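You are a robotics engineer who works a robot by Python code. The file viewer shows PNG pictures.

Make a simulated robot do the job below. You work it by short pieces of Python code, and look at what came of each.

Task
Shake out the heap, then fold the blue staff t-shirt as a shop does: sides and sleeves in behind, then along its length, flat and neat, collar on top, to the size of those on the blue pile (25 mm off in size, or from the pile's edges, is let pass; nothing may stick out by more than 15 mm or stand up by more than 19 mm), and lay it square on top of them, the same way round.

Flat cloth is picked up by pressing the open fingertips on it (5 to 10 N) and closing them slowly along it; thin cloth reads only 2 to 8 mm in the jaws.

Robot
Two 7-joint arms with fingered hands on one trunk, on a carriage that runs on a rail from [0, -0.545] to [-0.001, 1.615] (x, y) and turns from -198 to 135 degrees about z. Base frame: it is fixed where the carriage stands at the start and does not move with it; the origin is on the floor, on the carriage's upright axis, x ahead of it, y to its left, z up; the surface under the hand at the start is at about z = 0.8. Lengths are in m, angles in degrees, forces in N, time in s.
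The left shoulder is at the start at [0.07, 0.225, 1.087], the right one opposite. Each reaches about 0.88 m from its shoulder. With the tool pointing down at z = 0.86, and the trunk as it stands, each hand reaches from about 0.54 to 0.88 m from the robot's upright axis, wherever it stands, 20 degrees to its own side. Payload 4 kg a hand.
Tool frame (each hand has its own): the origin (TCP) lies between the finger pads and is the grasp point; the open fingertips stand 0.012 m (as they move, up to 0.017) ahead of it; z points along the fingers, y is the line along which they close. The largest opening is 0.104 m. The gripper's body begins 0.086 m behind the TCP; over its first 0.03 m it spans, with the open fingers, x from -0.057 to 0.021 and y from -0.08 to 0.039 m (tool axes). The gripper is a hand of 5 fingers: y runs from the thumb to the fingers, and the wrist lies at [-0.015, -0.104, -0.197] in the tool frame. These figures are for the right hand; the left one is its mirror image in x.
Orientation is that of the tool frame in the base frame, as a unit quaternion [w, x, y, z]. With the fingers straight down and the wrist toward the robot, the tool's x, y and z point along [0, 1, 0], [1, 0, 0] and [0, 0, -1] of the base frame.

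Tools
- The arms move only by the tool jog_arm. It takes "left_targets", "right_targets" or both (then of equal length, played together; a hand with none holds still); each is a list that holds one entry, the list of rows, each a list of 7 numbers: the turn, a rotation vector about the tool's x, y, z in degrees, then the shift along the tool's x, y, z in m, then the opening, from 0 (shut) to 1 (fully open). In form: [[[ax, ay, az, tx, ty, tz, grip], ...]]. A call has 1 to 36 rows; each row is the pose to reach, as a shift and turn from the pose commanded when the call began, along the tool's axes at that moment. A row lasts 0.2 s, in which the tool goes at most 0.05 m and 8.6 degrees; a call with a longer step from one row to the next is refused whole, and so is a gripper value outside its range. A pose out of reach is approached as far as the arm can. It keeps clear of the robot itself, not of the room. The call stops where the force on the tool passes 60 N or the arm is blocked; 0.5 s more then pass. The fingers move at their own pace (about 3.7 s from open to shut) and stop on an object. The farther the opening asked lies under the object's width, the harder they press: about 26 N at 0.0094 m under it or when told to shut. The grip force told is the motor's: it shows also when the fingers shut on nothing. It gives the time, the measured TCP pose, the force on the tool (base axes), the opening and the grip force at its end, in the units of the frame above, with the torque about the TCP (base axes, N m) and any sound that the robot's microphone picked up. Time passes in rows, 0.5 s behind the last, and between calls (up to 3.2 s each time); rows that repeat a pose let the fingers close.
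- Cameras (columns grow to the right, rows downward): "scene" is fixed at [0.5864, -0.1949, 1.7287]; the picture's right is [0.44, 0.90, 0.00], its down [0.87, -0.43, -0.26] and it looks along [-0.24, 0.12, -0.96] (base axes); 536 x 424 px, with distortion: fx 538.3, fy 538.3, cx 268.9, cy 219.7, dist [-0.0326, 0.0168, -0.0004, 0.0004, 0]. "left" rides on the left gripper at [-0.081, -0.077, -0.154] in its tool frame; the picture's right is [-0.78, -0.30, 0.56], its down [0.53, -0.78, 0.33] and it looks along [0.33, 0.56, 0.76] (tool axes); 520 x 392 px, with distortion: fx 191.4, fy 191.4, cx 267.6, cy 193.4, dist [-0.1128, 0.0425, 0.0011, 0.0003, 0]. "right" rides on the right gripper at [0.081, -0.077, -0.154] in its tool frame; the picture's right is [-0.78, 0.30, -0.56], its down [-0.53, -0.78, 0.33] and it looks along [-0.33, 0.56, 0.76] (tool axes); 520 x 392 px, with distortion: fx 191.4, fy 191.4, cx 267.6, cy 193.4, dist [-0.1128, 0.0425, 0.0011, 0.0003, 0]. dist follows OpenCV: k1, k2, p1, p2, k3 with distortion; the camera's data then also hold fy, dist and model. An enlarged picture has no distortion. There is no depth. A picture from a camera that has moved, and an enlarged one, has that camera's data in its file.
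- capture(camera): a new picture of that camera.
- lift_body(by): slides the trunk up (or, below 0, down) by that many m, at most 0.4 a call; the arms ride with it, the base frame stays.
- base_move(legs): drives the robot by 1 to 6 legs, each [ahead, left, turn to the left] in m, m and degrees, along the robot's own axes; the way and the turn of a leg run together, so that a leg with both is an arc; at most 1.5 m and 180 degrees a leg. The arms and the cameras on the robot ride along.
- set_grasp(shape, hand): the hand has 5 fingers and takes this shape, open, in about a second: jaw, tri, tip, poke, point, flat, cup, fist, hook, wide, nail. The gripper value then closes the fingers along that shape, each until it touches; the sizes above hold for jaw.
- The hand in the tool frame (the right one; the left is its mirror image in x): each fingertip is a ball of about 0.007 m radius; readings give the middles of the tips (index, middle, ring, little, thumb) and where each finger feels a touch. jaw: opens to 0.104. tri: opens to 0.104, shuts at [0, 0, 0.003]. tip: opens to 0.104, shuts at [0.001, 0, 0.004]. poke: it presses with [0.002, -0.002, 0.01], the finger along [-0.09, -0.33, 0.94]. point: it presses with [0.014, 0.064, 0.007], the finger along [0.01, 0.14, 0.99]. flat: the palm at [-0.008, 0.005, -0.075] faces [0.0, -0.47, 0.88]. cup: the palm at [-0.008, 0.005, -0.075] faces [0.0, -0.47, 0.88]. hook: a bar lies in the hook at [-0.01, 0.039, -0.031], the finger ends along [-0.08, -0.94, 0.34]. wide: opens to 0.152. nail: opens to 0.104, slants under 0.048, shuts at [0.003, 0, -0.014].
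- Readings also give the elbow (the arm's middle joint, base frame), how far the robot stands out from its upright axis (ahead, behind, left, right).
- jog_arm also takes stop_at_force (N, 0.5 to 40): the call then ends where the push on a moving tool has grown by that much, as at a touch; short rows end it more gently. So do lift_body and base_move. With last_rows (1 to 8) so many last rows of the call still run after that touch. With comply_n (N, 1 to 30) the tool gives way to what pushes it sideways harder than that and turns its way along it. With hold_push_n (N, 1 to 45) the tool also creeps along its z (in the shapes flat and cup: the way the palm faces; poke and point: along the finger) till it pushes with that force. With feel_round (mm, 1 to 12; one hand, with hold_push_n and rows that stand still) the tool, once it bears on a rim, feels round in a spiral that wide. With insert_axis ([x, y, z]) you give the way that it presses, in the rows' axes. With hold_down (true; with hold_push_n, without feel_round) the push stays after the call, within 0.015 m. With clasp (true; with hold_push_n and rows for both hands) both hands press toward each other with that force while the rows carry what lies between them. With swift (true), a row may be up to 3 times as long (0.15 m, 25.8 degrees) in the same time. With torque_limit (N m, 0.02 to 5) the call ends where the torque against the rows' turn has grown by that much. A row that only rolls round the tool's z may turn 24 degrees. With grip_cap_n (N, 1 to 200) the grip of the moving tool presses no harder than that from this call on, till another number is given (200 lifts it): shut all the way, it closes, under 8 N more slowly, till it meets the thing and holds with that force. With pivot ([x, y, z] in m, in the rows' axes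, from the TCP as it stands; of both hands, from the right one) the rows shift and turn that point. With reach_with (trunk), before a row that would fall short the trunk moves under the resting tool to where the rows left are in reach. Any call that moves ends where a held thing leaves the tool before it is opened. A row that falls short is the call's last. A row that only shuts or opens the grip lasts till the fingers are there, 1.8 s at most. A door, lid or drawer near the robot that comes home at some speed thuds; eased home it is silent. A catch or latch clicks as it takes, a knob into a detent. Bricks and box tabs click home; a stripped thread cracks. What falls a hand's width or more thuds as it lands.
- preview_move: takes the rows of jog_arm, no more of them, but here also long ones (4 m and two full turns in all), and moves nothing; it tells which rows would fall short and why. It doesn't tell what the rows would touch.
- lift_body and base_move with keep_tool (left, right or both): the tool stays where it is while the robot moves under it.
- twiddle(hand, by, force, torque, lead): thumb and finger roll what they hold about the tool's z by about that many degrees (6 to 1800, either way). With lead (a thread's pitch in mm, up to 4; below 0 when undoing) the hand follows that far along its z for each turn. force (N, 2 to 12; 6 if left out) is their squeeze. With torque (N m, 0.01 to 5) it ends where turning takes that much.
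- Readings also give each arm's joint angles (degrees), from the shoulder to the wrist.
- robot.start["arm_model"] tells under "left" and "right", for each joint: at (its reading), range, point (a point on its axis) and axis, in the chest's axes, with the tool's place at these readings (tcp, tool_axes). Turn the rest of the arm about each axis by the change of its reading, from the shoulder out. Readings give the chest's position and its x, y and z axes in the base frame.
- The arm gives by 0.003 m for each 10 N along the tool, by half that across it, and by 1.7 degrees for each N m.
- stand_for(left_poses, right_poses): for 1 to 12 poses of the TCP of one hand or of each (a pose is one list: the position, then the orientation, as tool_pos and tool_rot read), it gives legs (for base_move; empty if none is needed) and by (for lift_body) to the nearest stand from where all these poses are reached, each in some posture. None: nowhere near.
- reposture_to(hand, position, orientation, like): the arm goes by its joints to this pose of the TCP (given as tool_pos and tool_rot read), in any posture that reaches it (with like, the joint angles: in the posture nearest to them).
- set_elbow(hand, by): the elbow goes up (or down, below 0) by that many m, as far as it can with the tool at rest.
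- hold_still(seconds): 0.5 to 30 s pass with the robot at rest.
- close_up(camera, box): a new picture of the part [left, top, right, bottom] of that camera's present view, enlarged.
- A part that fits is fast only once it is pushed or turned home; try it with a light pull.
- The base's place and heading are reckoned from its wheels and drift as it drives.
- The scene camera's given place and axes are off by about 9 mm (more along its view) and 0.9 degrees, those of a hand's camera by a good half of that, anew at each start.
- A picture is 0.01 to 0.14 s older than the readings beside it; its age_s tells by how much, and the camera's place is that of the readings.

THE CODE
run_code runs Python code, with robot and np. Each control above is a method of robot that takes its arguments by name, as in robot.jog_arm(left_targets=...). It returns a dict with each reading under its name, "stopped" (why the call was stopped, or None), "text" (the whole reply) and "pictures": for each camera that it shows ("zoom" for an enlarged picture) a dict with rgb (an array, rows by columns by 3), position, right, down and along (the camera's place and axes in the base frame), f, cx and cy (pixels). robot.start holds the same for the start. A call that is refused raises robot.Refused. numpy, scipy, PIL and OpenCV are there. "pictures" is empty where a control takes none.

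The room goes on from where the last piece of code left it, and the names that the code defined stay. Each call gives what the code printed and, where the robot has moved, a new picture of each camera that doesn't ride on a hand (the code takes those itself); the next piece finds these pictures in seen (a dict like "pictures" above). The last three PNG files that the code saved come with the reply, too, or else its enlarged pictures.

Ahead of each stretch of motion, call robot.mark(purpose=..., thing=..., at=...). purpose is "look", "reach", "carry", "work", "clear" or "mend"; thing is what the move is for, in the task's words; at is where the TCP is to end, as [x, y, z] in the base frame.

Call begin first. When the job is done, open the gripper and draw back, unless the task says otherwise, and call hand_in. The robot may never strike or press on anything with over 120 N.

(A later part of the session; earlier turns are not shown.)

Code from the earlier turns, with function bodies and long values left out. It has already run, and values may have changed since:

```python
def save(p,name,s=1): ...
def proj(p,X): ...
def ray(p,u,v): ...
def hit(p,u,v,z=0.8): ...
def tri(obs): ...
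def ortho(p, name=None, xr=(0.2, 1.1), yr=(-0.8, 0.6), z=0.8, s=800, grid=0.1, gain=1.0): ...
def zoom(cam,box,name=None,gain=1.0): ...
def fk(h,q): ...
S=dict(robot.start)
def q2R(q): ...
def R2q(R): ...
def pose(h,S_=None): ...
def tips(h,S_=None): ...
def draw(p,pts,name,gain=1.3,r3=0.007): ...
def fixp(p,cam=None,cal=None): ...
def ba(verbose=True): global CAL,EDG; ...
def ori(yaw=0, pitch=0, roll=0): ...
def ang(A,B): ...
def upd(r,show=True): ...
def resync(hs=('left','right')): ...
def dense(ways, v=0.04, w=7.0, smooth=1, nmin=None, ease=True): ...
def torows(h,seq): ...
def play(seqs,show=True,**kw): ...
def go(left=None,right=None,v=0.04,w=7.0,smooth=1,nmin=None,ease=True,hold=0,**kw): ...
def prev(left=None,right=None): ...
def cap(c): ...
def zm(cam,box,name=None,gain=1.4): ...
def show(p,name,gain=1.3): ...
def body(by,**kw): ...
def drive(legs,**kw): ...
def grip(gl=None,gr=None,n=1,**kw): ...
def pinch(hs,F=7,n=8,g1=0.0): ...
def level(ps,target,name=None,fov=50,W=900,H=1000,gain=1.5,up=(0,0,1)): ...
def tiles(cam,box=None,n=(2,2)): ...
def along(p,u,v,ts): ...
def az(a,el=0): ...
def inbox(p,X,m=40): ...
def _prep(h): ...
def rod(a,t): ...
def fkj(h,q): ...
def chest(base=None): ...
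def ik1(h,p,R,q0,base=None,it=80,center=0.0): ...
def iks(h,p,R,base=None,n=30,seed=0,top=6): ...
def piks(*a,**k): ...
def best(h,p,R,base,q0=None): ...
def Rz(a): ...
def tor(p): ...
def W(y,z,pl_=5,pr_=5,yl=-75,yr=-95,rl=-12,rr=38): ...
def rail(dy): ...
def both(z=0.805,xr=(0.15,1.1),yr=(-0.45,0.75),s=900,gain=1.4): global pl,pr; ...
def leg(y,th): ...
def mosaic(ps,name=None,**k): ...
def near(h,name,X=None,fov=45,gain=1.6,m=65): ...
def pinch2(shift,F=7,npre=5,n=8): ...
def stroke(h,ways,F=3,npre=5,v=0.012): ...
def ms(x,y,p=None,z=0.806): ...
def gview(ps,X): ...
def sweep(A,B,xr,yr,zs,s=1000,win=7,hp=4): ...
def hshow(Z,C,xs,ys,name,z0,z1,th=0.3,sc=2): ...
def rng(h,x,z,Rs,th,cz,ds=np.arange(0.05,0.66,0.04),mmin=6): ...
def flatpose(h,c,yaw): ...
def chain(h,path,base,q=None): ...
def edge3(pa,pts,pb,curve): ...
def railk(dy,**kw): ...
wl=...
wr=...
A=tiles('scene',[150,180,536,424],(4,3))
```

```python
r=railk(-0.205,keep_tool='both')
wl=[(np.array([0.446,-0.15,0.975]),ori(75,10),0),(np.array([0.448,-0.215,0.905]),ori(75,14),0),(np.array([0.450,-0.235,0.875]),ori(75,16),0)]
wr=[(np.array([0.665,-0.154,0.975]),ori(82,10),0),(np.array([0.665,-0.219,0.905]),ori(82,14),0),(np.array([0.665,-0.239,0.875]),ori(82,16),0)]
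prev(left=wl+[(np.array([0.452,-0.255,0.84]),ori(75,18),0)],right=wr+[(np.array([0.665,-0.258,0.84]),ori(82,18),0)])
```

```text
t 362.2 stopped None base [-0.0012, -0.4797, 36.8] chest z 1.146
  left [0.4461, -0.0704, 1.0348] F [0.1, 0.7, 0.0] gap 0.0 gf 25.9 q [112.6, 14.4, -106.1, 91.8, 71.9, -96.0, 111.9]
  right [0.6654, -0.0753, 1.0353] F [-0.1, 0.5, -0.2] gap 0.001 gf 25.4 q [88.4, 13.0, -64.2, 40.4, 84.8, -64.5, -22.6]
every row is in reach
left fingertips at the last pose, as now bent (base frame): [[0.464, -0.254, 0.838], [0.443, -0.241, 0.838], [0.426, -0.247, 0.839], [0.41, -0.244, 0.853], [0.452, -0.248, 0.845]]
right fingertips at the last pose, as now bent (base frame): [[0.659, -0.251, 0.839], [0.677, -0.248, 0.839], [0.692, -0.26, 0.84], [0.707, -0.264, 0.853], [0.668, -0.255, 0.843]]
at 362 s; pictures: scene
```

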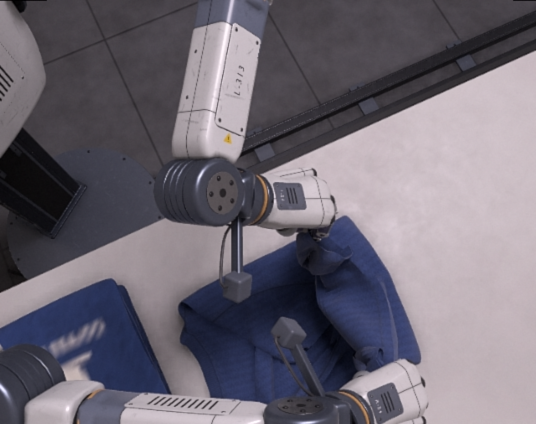

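```python
robot.mark(purpose='work',thing='hem of the t-shirt (length fold)',at=[0.665,-0.239,0.875])
r=go(left=wl,right=wr,v=0.025)
A=tiles('scene',[150,180,536,424],(4,3))
mosaic(A,'m.png',xr=(0.3,0.8),yr=(-0.45,0.25),z=0.818,s=1600)
b=near('left','b.png',np.array([0.52,-0.2,0.85]),fov=85,m=120)
a=near('right','a.png',np.array([0.60,-0.2,0.85]),fov=85,m=120)
```

```text
t 365.3 stopped None base [-0.0013, -0.4798, 36.8] chest z 1.1445
  left [0.4493, -0.2357, 0.875] F [0.3, 0.4, 0.1] gap 0.0 gf 26.1 q [86.2, -9.3, -105.1, 88.3, 49.7, -114.4, 133.2]
  right [0.6643, -0.2389, 0.8749] F [0.2, 0.0, 0.4] gap 0.001 gf 26.6 q [59.4, 46.5, -60.1, 80.6, 88.9, -43.1, -25.4]
at 366 s; pictures: scene, m.png, b.png, a.png
```

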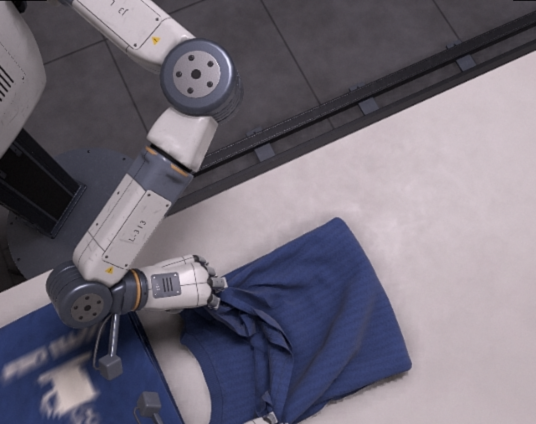

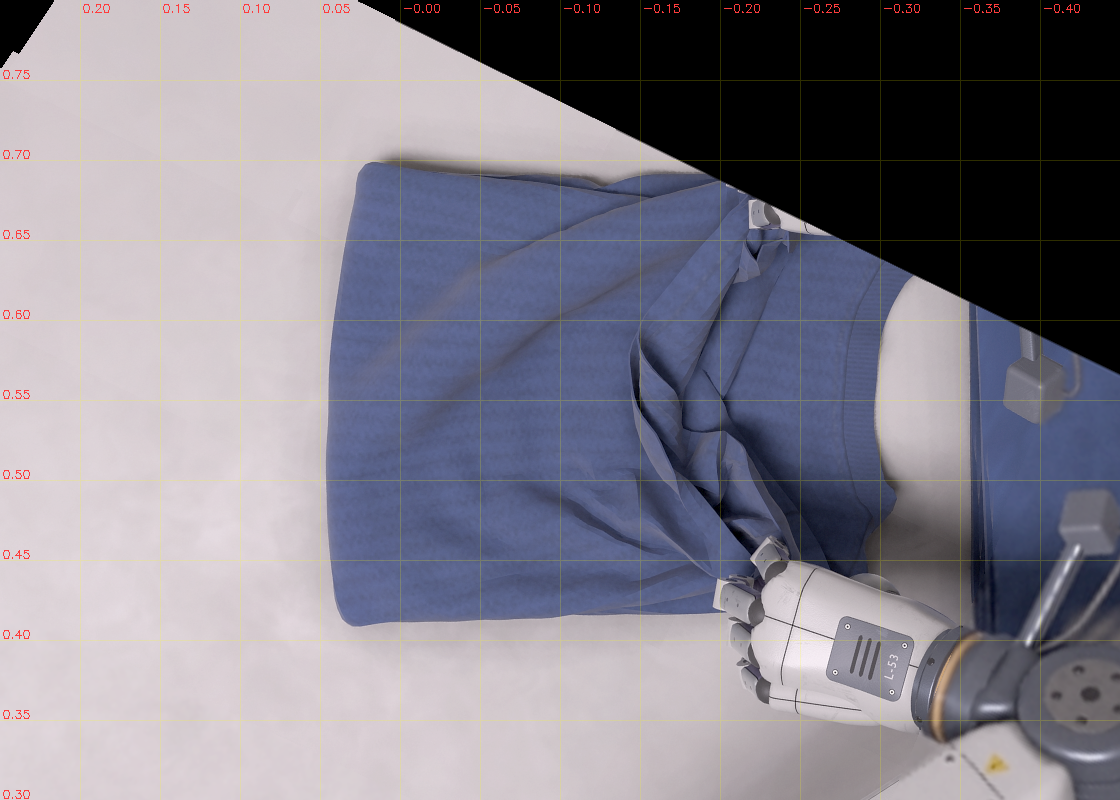

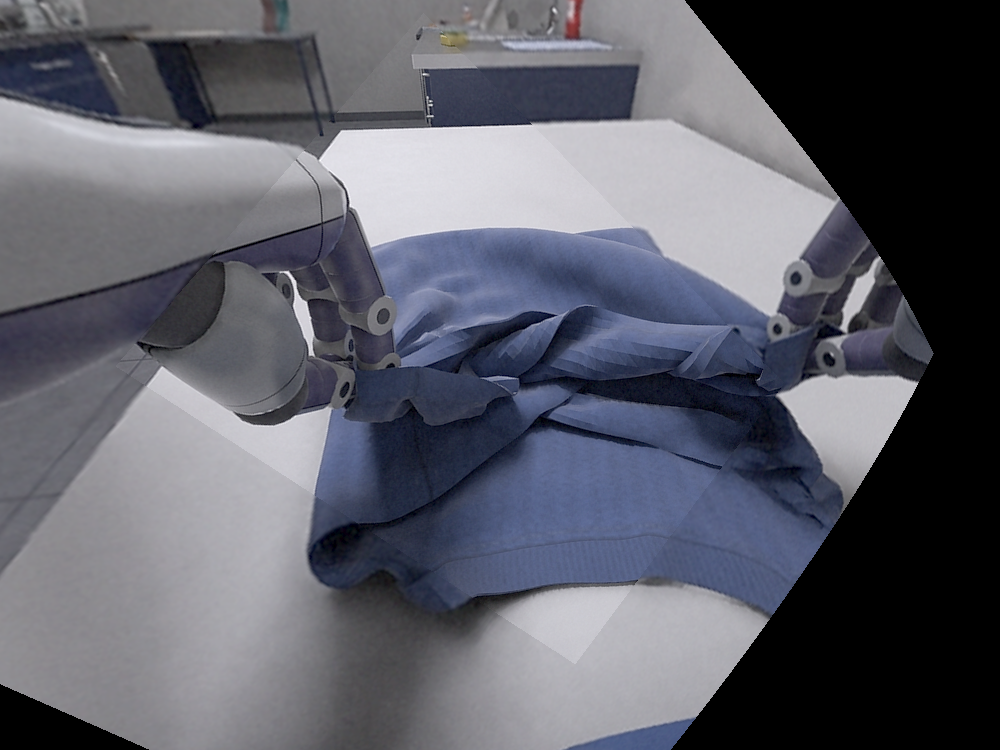

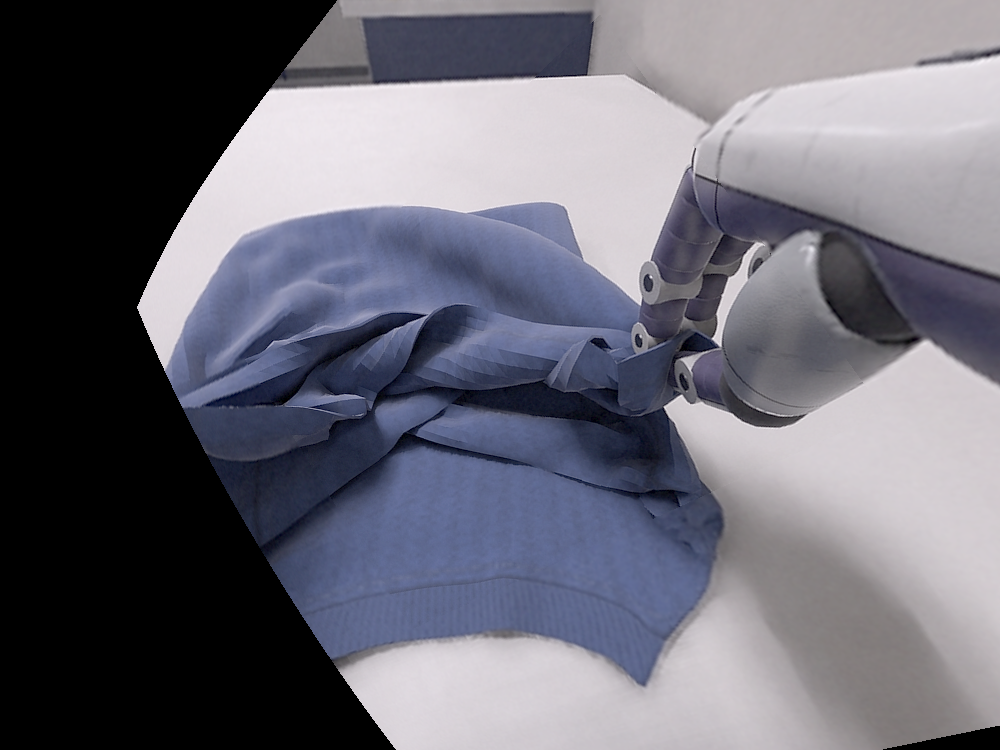

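```python
robot.mark(purpose='work',thing='hem of the t-shirt (draw it taut)',at=[0.715,-0.243,0.88])
wl=[(np.array([0.425,-0.240,0.885]),ori(72,14),0),(np.array([0.400,-0.240,0.885]),ori(70,12),0)]
wr=[(np.array([0.690,-0.243,0.885]),ori(85,14),0),(np.array([0.715,-0.243,0.885]),ori(88,12),0)]
prev(left=wl,right=wr)
r=go(left=wl,right=wr,v=0.015)
A=tiles('scene',[150,180,536,424],(4,3))
mosaic(A,'m.png',xr=(0.3,0.8),yr=(-0.45,0.25),z=0.818,s=1600)
b=near('left','b.png',np.array([0.50,-0.2,0.85]),fov=85,m=120)
a=near('right','a.png',np.array([0.62,-0.2,0.85]),fov=85,m=120)
```

```text
every row is in reach
left fingertips at the last pose, as now bent (base frame): [[0.412, -0.24, 0.883], [0.392, -0.226, 0.882], [0.374, -0.23, 0.884], [0.359, -0.224, 0.898], [0.401, -0.233, 0.89]]
right fingertips at the last pose, as now bent (base frame): [[0.708, -0.237, 0.883], [0.725, -0.232, 0.882], [0.742, -0.242, 0.885], [0.757, -0.243, 0.898], [0.718, -0.24, 0.888]]
t 368.0 stopped None base [-0.0013, -0.4798, 36.8] chest z 1.1462
  left [0.3998, -0.2398, 0.8851] F [0.4, 0.8, -0.1] gap 0.0 gf 26.4 q [87.3, -2.5, -103.3, 103.7, 51.9, -115.5, 136.3]
  right [0.7143, -0.2431, 0.885] F [-0.7, 0.4, -0.2] gap 0.001 gf 25.6 q [64.9, 39.5, -57.4, 61.6, 97.9, -55.3, -44.6]
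at 370 s; pictures: scene, m.png, b.png, a.png
```

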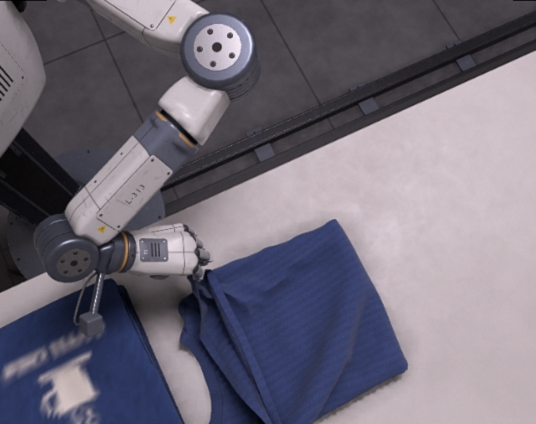

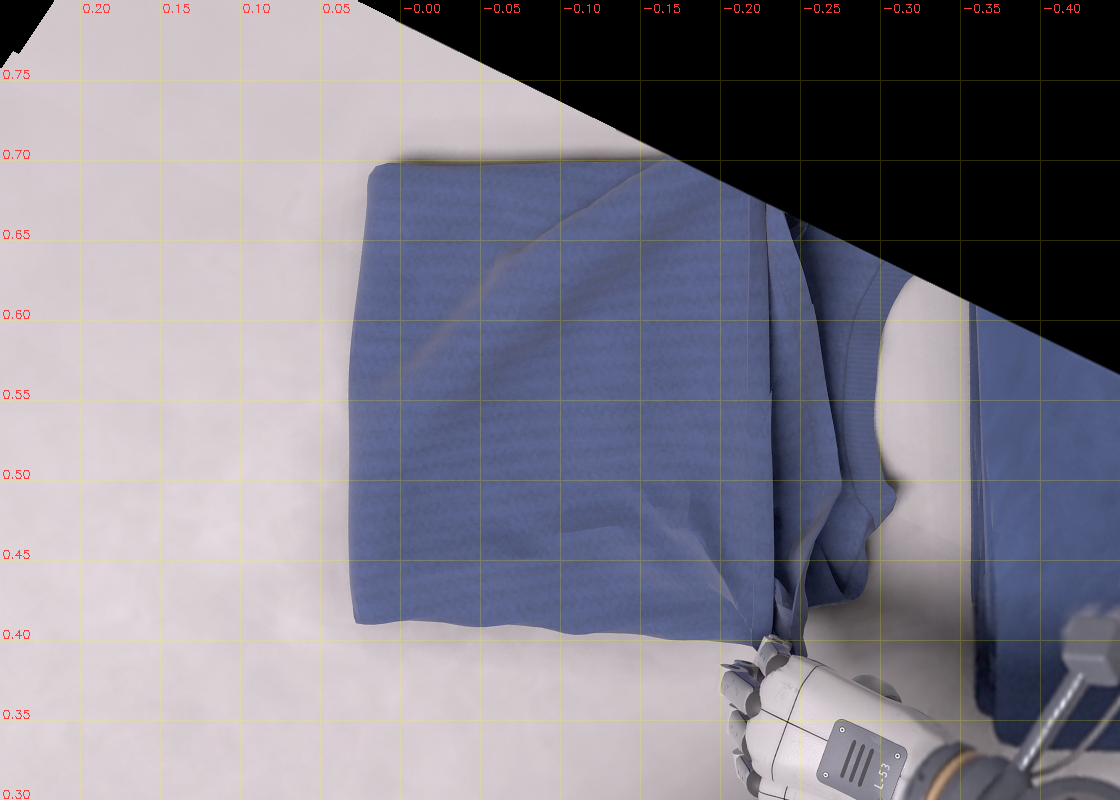

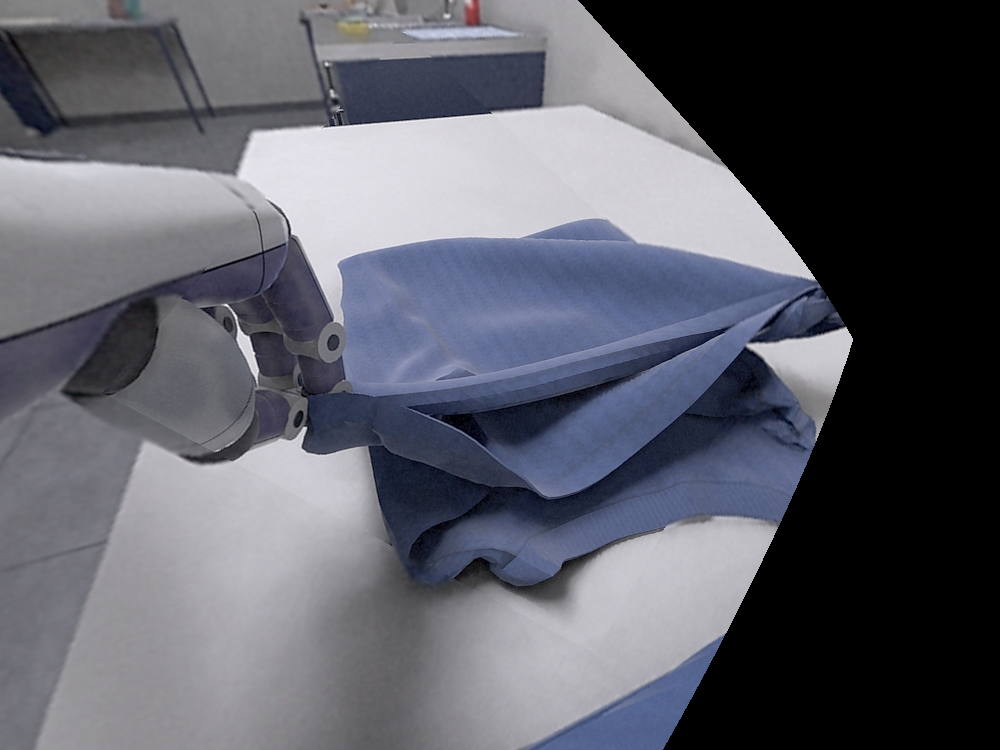

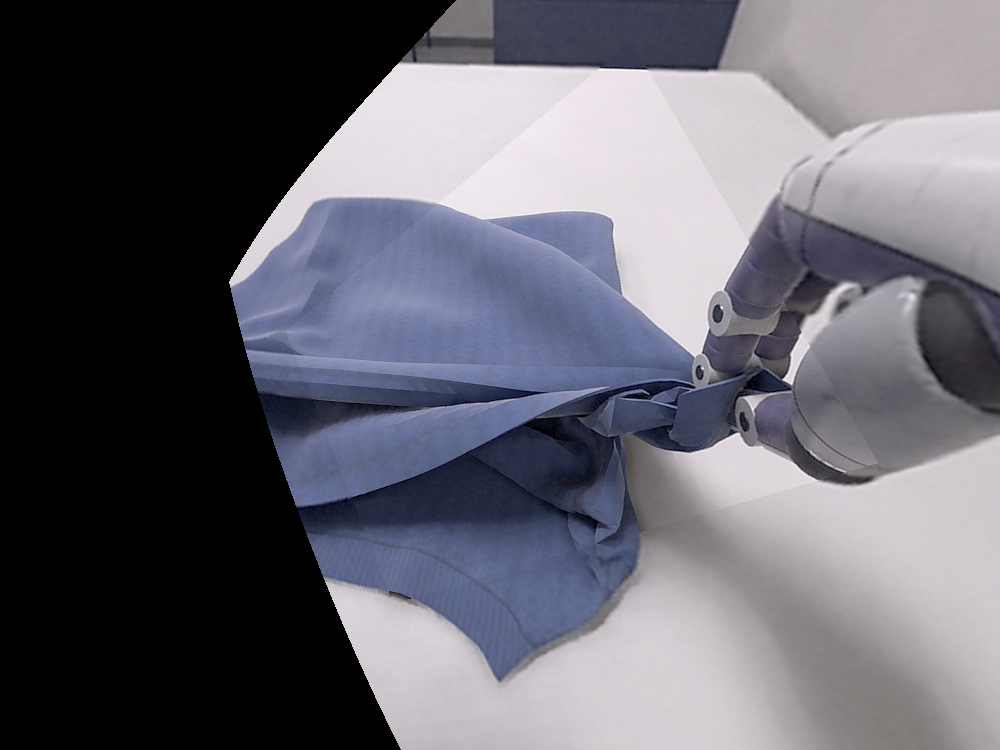

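```python
robot.mark(purpose='work',thing='hem of the t-shirt (length fold)',at=[0.675,-0.248,0.838])
wl=[(np.array([0.405,-0.247,0.85]),ori(70,16),0),(np.array([0.420,-0.250,0.838]),ori(70,17),0),(np.array([0.440,-0.250,0.835]),ori(70,17),0)]
wr=[(np.array([0.710,-0.247,0.85]),ori(88,18),0),(np.array([0.695,-0.249,0.840]),ori(88,22),0),(np.array([0.675,-0.249,0.838]),ori(88,22),0)]
prev(left=wl,right=wr)
r=go(left=wl,right=wr,v=0.012)
A=tiles('scene',[150,180,536,424],(4,3))
mosaic(A,'m.png',xr=(0.3,0.8),yr=(-0.45,0.25),z=0.825,s=1600)
b=near('left','b.png',np.array([0.50,-0.22,0.83]),fov=80,m=120)
a=near('right','a.png',np.array([0.62,-0.22,0.83]),fov=80,m=120)
```

```text
every row is in reach
left fingertips at the last pose, as now bent (base frame): [[0.449, -0.251, 0.834], [0.431, -0.239, 0.834], [0.414, -0.24, 0.834], [0.399, -0.235, 0.848], [0.441, -0.242, 0.842]]
right fingertips at the last pose, as now bent (base frame): [[0.668, -0.243, 0.837], [0.685, -0.237, 0.838], [0.702, -0.248, 0.838], [0.717, -0.251, 0.851], [0.678, -0.246, 0.841]]
t 372.0 stopped None base [-0.0013, -0.4798, 36.8] chest z 1.1466
  left [0.4394, -0.2503, 0.8348] F [-0.1, 0.5, 0.0] gap 0.0 gf 26.3 q [78.1, -8.9, -105.9, 90.0, 39.1, -114.9, 131.1]
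  right [0.6745, -0.2495, 0.8382] F [0.2, -0.1, 0.2] gap 0.001 gf 26.1 q [50.6, 44.0, -51.4, 72.4, 103.3, -43.4, -50.9]
at 372 s; pictures: scene, m.png, b.png, a.png
```

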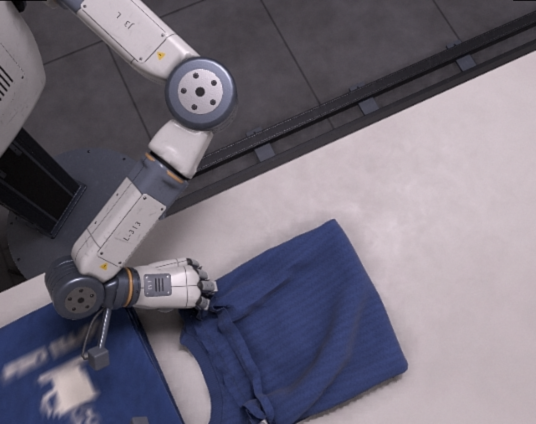

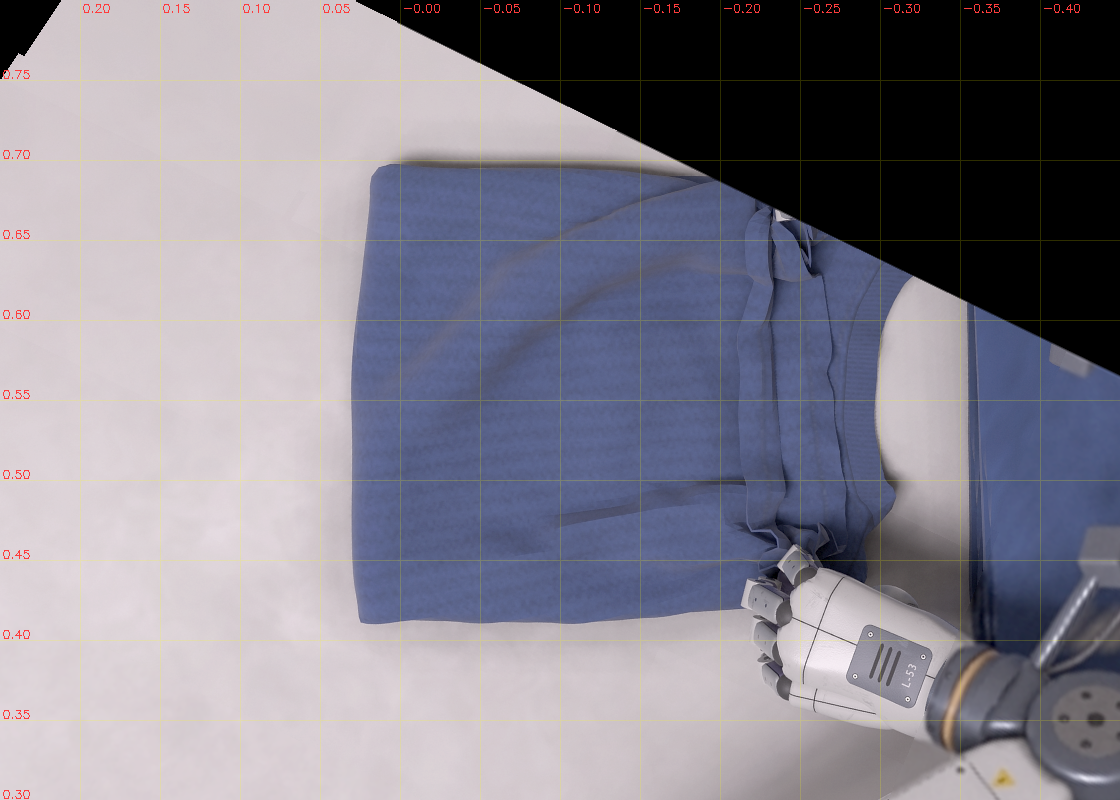

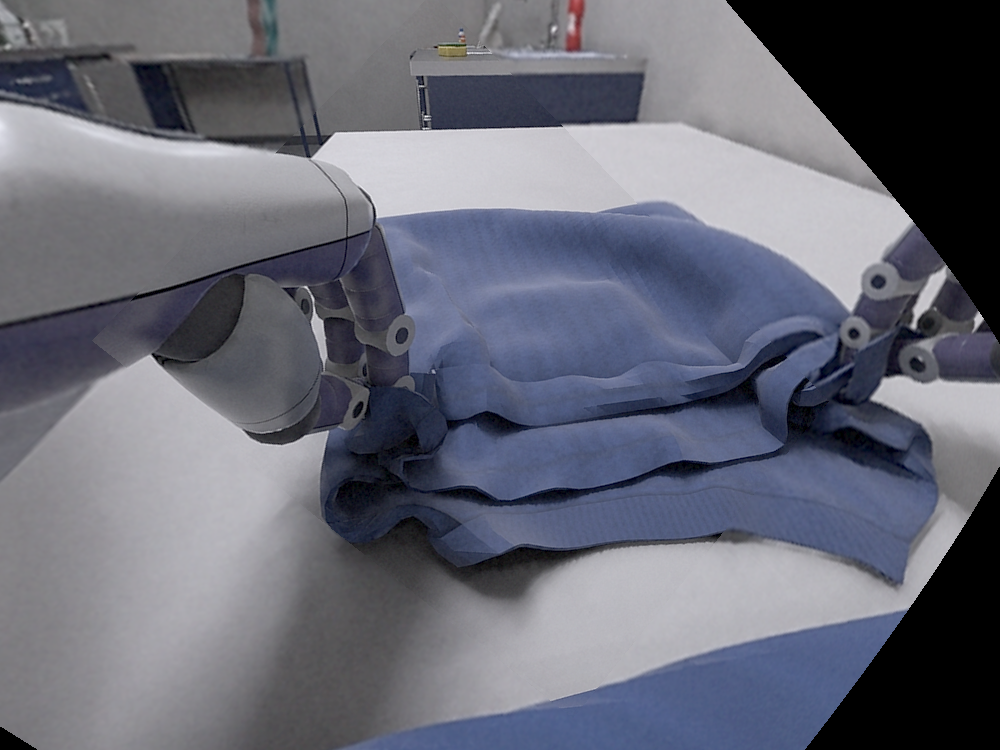

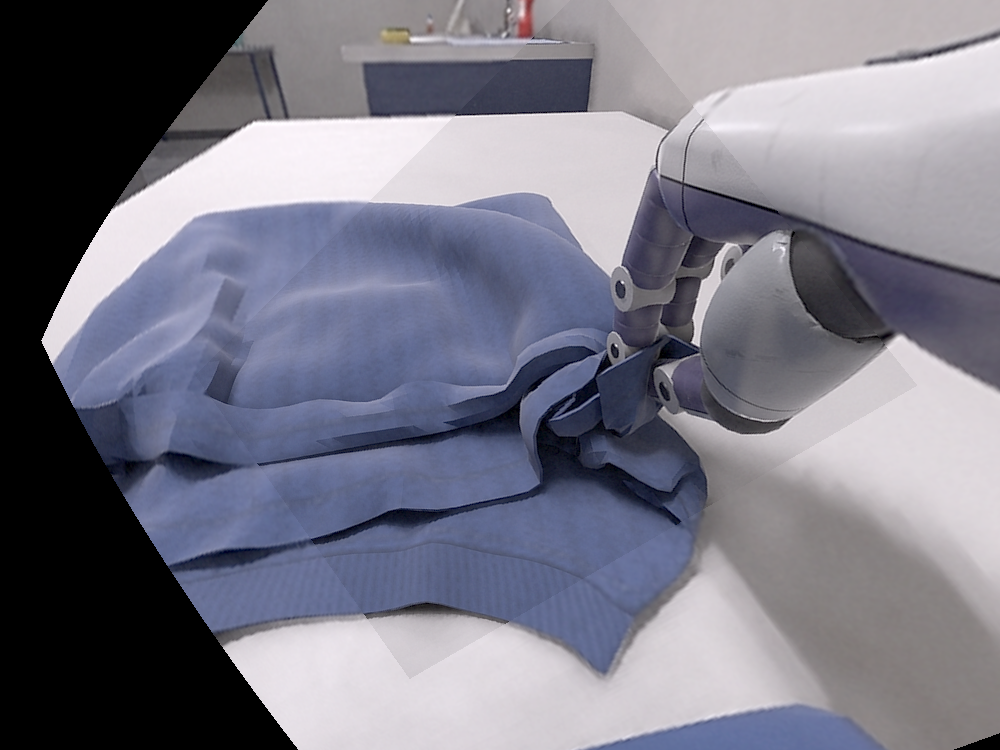

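```python
r=go(left=[(np.array([0.437,-0.258,0.833]),ori(70,17),0)],right=[(np.array([0.678,-0.257,0.834]),ori(88,22),0)],v=0.008)
robot.mark(purpose='clear',thing='hem of the t-shirt',at=[0.68,-0.27,0.92])
r=grip(gl=.25,gr=.25,n=3)
wl=[(np.array([0.437,-0.268,0.86]),ori(70,15),.3),(np.array([0.435,-0.265,0.915]),ori(70,5),.4)]
wr=[(np.array([0.678,-0.267,0.86]),ori(88,18),.3),(np.array([0.68,-0.265,0.915]),ori(88,5),.4)]
r=go(left=wl,right=wr,v=0.025)
A=tiles('scene',[150,180,536,424],(4,3))
mosaic(A,'m.png',xr=(0.3,0.8),yr=(-0.45,0.25),z=0.825,s=1600)
b=near('left','b.png',np.array([0.50,-0.22,0.83]),fov=70,m=105)
a=near('right','a.png',np.array([0.62,-0.22,0.83]),fov=70,m=105)
```

```text
t 373.0 stopped None base [-0.0013, -0.4797, 36.8] chest z 1.146
  left [0.4366, -0.258, 0.8332] F [0.0, 0.5, 0.0] gap 0.0 gf 26.0 q [78.2, -9.9, -106.4, 90.1, 39.8, -115.3, 132.3]
  right [0.6776, -0.2574, 0.8343] F [0.1, 0.4, 0.2] gap 0.001 gf 25.6 q [49.8, 44.5, -50.6, 72.1, 104.2, -43.9, -52.4]
t 374.8 stopped None base [-0.0013, -0.4798, 36.8] chest z 1.146
  left [0.4367, -0.258, 0.8332] F [0.2, 0.5, -0.1] gap 0.0229 gf 1.5 q [78.2, -9.9, -106.4, 90.1, 39.9, -115.3, 132.3]
  right [0.6777, -0.2571, 0.8345] F [0.1, 0.1, 0.2] gap 0.0213 gf 1.3 q [49.8, 44.5, -50.6, 72.0, 104.2, -43.9, -52.4]
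t 376.5 stopped None base [-0.0013, -0.4798, 36.8] chest z 1.1461
  left [0.4342, -0.2653, 0.9153] F [-0.1, 0.6, 0.1] gap 0.0408 gf 0.1 q [85.8, -5.1, -93.6, 95.2, 53.5, -115.2, 127.2]
  right [0.6798, -0.2653, 0.9154] F [0.2, 0.1, -0.5] gap 0.0424 gf 0.1 q [68.7, 44.5, -61.1, 73.8, 91.8, -61.3, -31.1]
at 377 s; pictures: scene, m.png, b.png, a.png
```

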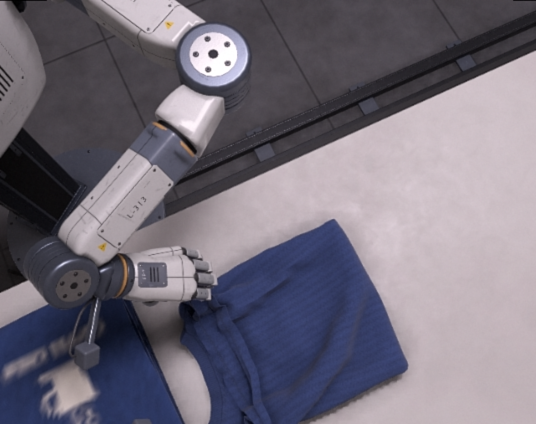

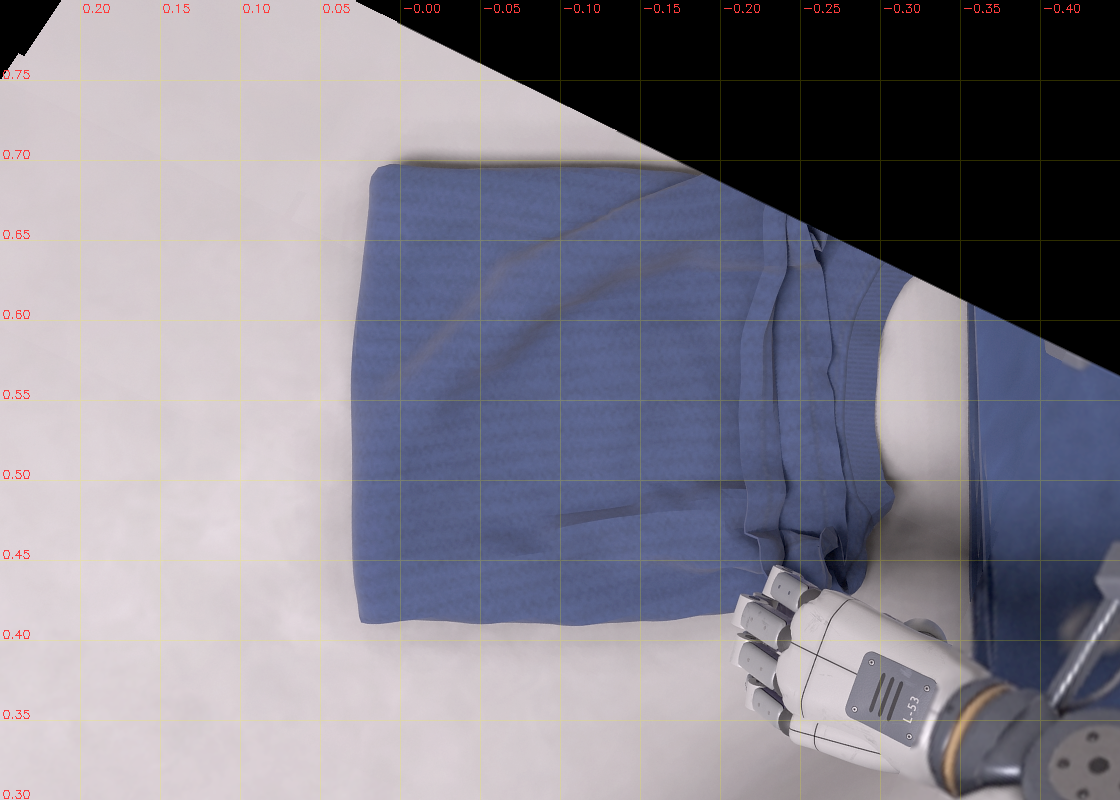

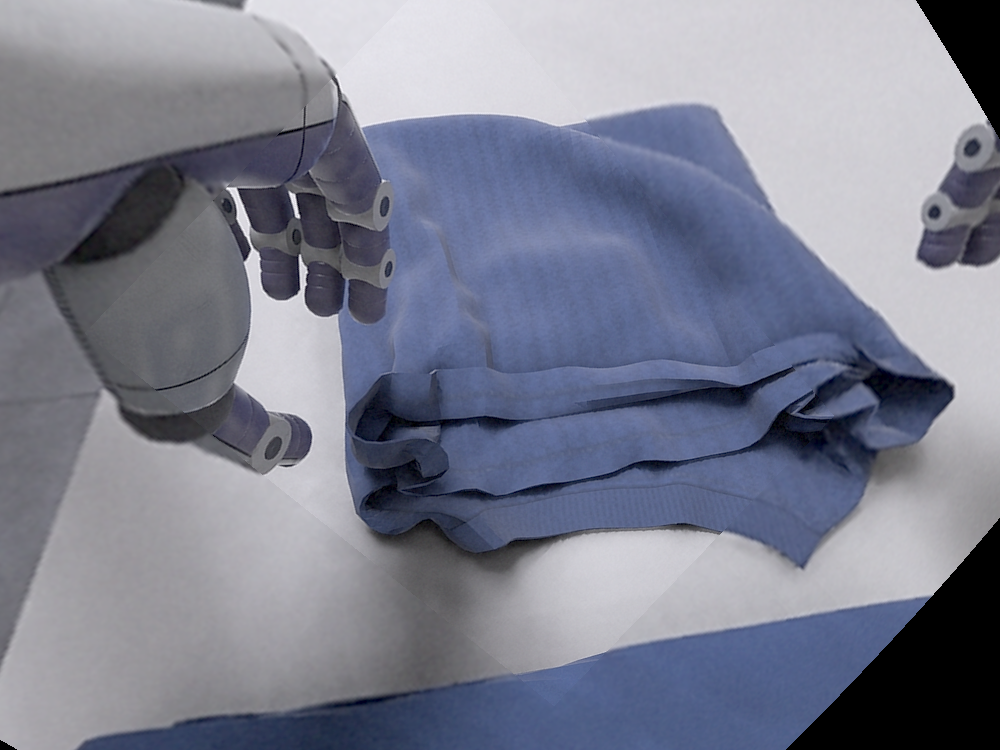

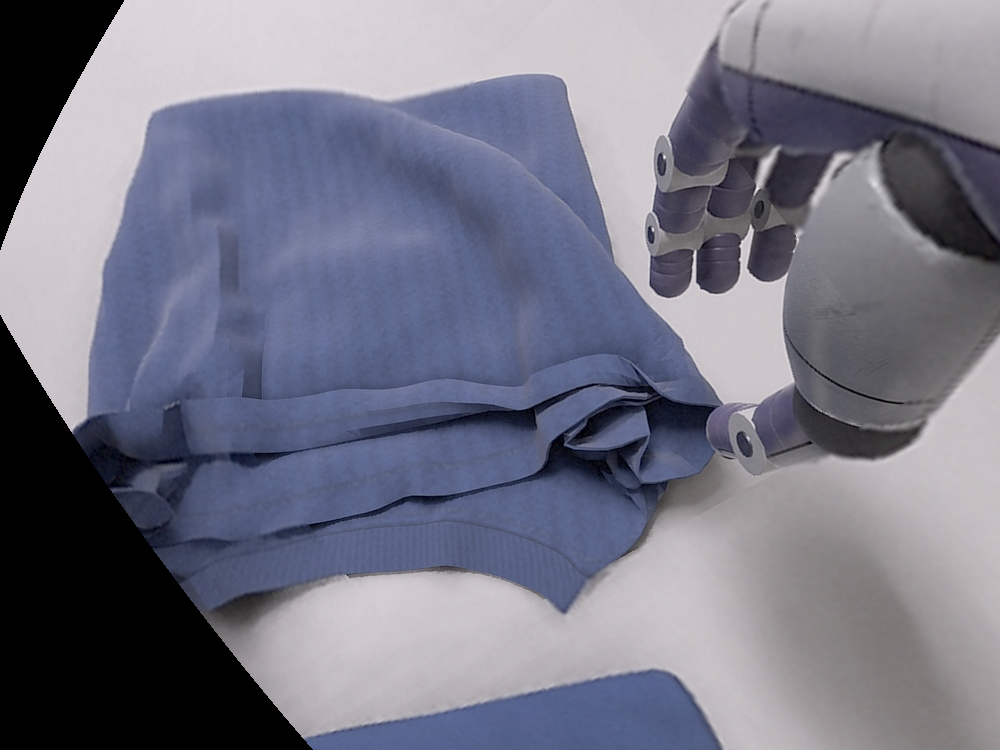

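```python
BL=tiles('left',[200,40,520,392],(3,3)); BR=tiles('right',[0,40,320,392],(3,3))
Z,C,xs,ys=sweep(BL,BR,(0.38,0.76),(-0.35,0.07),np.arange(0.798,0.88,0.002))
hshow(Z,C,xs,ys,'h.png',0.80,0.87,sc=3)
Z2,C2,xs,ys=sweep(A,BR,(0.38,0.76),(-0.35,0.07),np.arange(0.798,0.88,0.002))
hshow(Z2,C2,xs,ys,'h2.png',0.80,0.87,sc=3)
for nm,p1,p2 in [('far tip',(803,568),(566,612)),('hem far corner',(948,381),(722,406)),('flap low',(920,443),(700,475)),('flap tip',(862,447),(640,485)),('fold far',(712,107),(560,78)),('shoulder far',(866,485),(652,520))]:
    print(nm,tri([(b,*p1),(a,*p2)]))
```

```text
far tip (array([ 0.63515531, -0.32524415,  0.79775997]), [np.float64(0.0004890717073923635), np.float64(0.0004890717073925734)])
hem far corner (array([ 0.7118463 , -0.25834829,  0.84815089]), [np.float64(6.497005148710215e-05), np.float64(6.497005148706327e-05)])
flap low (array([ 0.70274283, -0.27929191,  0.82417334]), [np.float64(0.0009300449263039462), np.float64(0.0009300449263039933)])
flap tip (array([ 0.67522999, -0.27843333,  0.82173684]), [np.float64(0.0019854322405087783), np.float64(0.001985432240508649)])
fold far (array([0.6961492 , 0.02074113, 0.82689674]), [np.float64(0.0006114973238051449), np.float64(0.0006114973238050923)])
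shoulder far (array([ 0.68256126, -0.29066748,  0.80203867]), [np.float64(0.0015353988314914895), np.float64(0.0015353988314914127)])
at 377 s; pictures: h.png, h2.png
```

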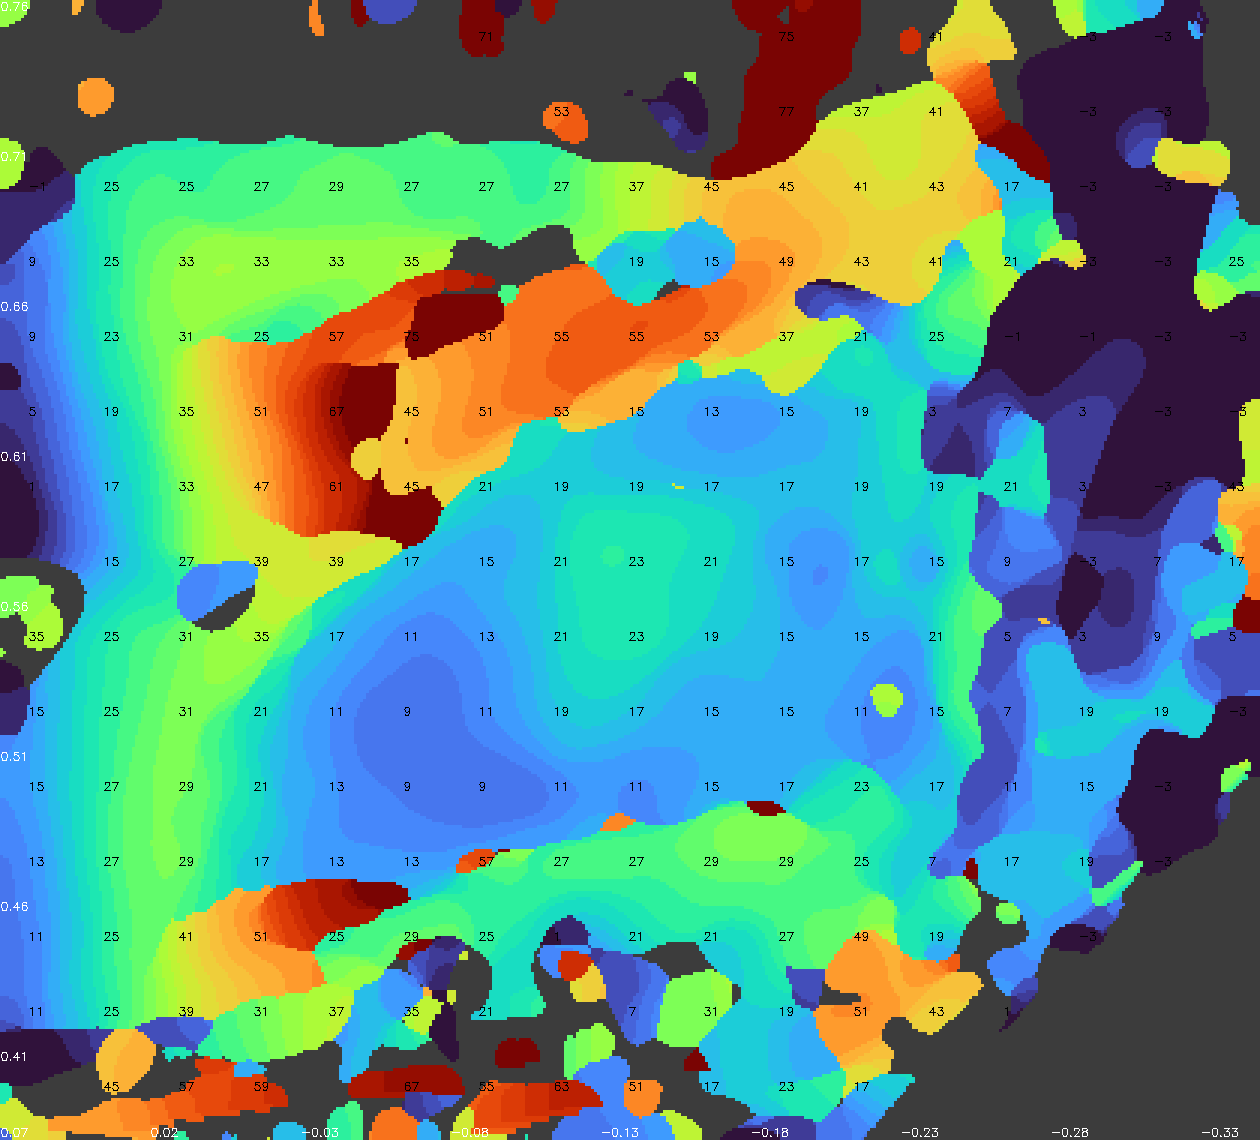

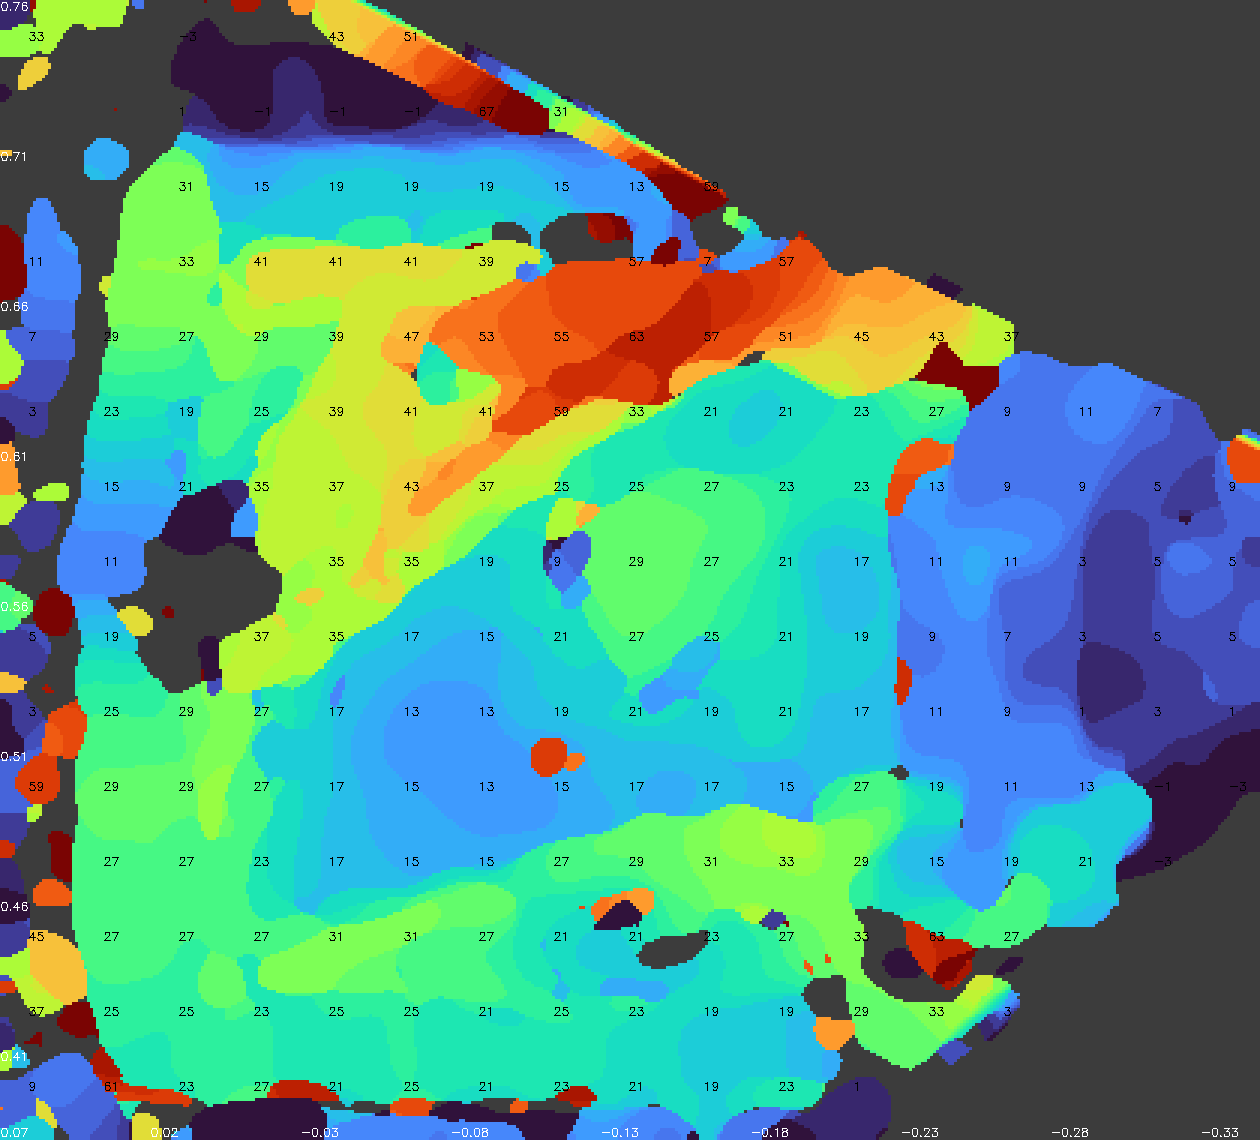

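```python
yc=-0.494
for cz in (1.0,1.1,1.3,1.37,1.44):
  for yaw in (0,15):
    for pt in (0,-20,-35):
        path=[((0.36,yc-0.115,1.17),ori(yaw,pt)),((0.36,yc-0.115,1.13),ori(yaw,pt)),((0.42,yc-0.115,1.09),ori(yaw,pt)),((0.53,yc-0.115,0.99),ori(yaw,pt)),((0.64,yc-0.115,0.885),ori(yaw,pt))]
        print(cz,yaw,pt,chain('right',path,(yc,0,cz)))
print(S['trunk travel left (down, up)'],S['chest position'])
```

```text
1.0 0 0 [11, 14, 19, 29, 38]
1.0 0 -20 [6, 9, 14, 23, 30]
1.0 0 -35 [0, 4, 8, 16, 20]
1.0 15 0 [15, 18, 24, 34, 43]
1.0 15 -20 [7, 11, 16, 25, 31]
1.0 15 -35 [1, 5, 9, 16, 20]
1.1 0 0 [18, 13, 15, 27, 42]
1.1 0 -20 [14, 18, 22, 29, 36]
1.1 0 -35 [10, 14, 17, 23, 27]
1.1 15 0 [18, 12, 15, 27, 49]
1.1 15 -20 [16, 20, 24, 31, 37]
1.1 15 -35 [11, 15, 18, 23, 27]
1.3 0 0 [-1, -1, 4, 28, 52]
1.3 0 -20 [9, 7, 18, 38, 44]
1.3 0 -35 [20, 18, 29, 34, 33]
1.3 15 0 [-1, -1, 4, 28, 54]
1.3 15 -20 [10, 8, 18, 41, 44]
1.3 15 -35 [21, 19, 30, 34, 31]
1.37 0 0 [-1, -1, 6, 34, 47]
1.37 0 -20 [6, 6, 19, 41, 39]
1.37 0 -35 [17, 17, 30, 37, 13]
1.37 15 0 [-1, -1, 6, 34, 49]
1.37 15 -20 [7, 7, 19, 44, 39]
1.37 15 -35 [18, 18, 31, 37, -1]
1.44 0 0 [-1, -1, 12, 42, 41]
1.44 0 -20 [7, 9, 22, 45, 31]
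1.44 0 -35 [18, 19, 34, 41, -1]
1.44 15 0 [-1, -1, 12, 42, 43]
1.44 15 -20 [8, 9, 23, 48, 30]
1.44 15 -35 [19, 20, 35, 41, -1]
[-0.641, 0.299] [-0.0002, -0.4791, 1.1461]
at 377 s; pictures: none, as the robot has not moved
```

```python
XN=np.array([0.445,-0.265,0.82]); XF=np.array([0.675,-0.27,0.82])
bn=near('left','b.png',XN,fov=32,m=55,gain=2.0)
af=near('right','a.png',XF,fov=32,m=55,gain=2.0)
bf=near('left','c.png',XF,fov=22,m=40,gain=2.0)
```

```text
at 377 s; pictures: b.png, a.png, c.png
```

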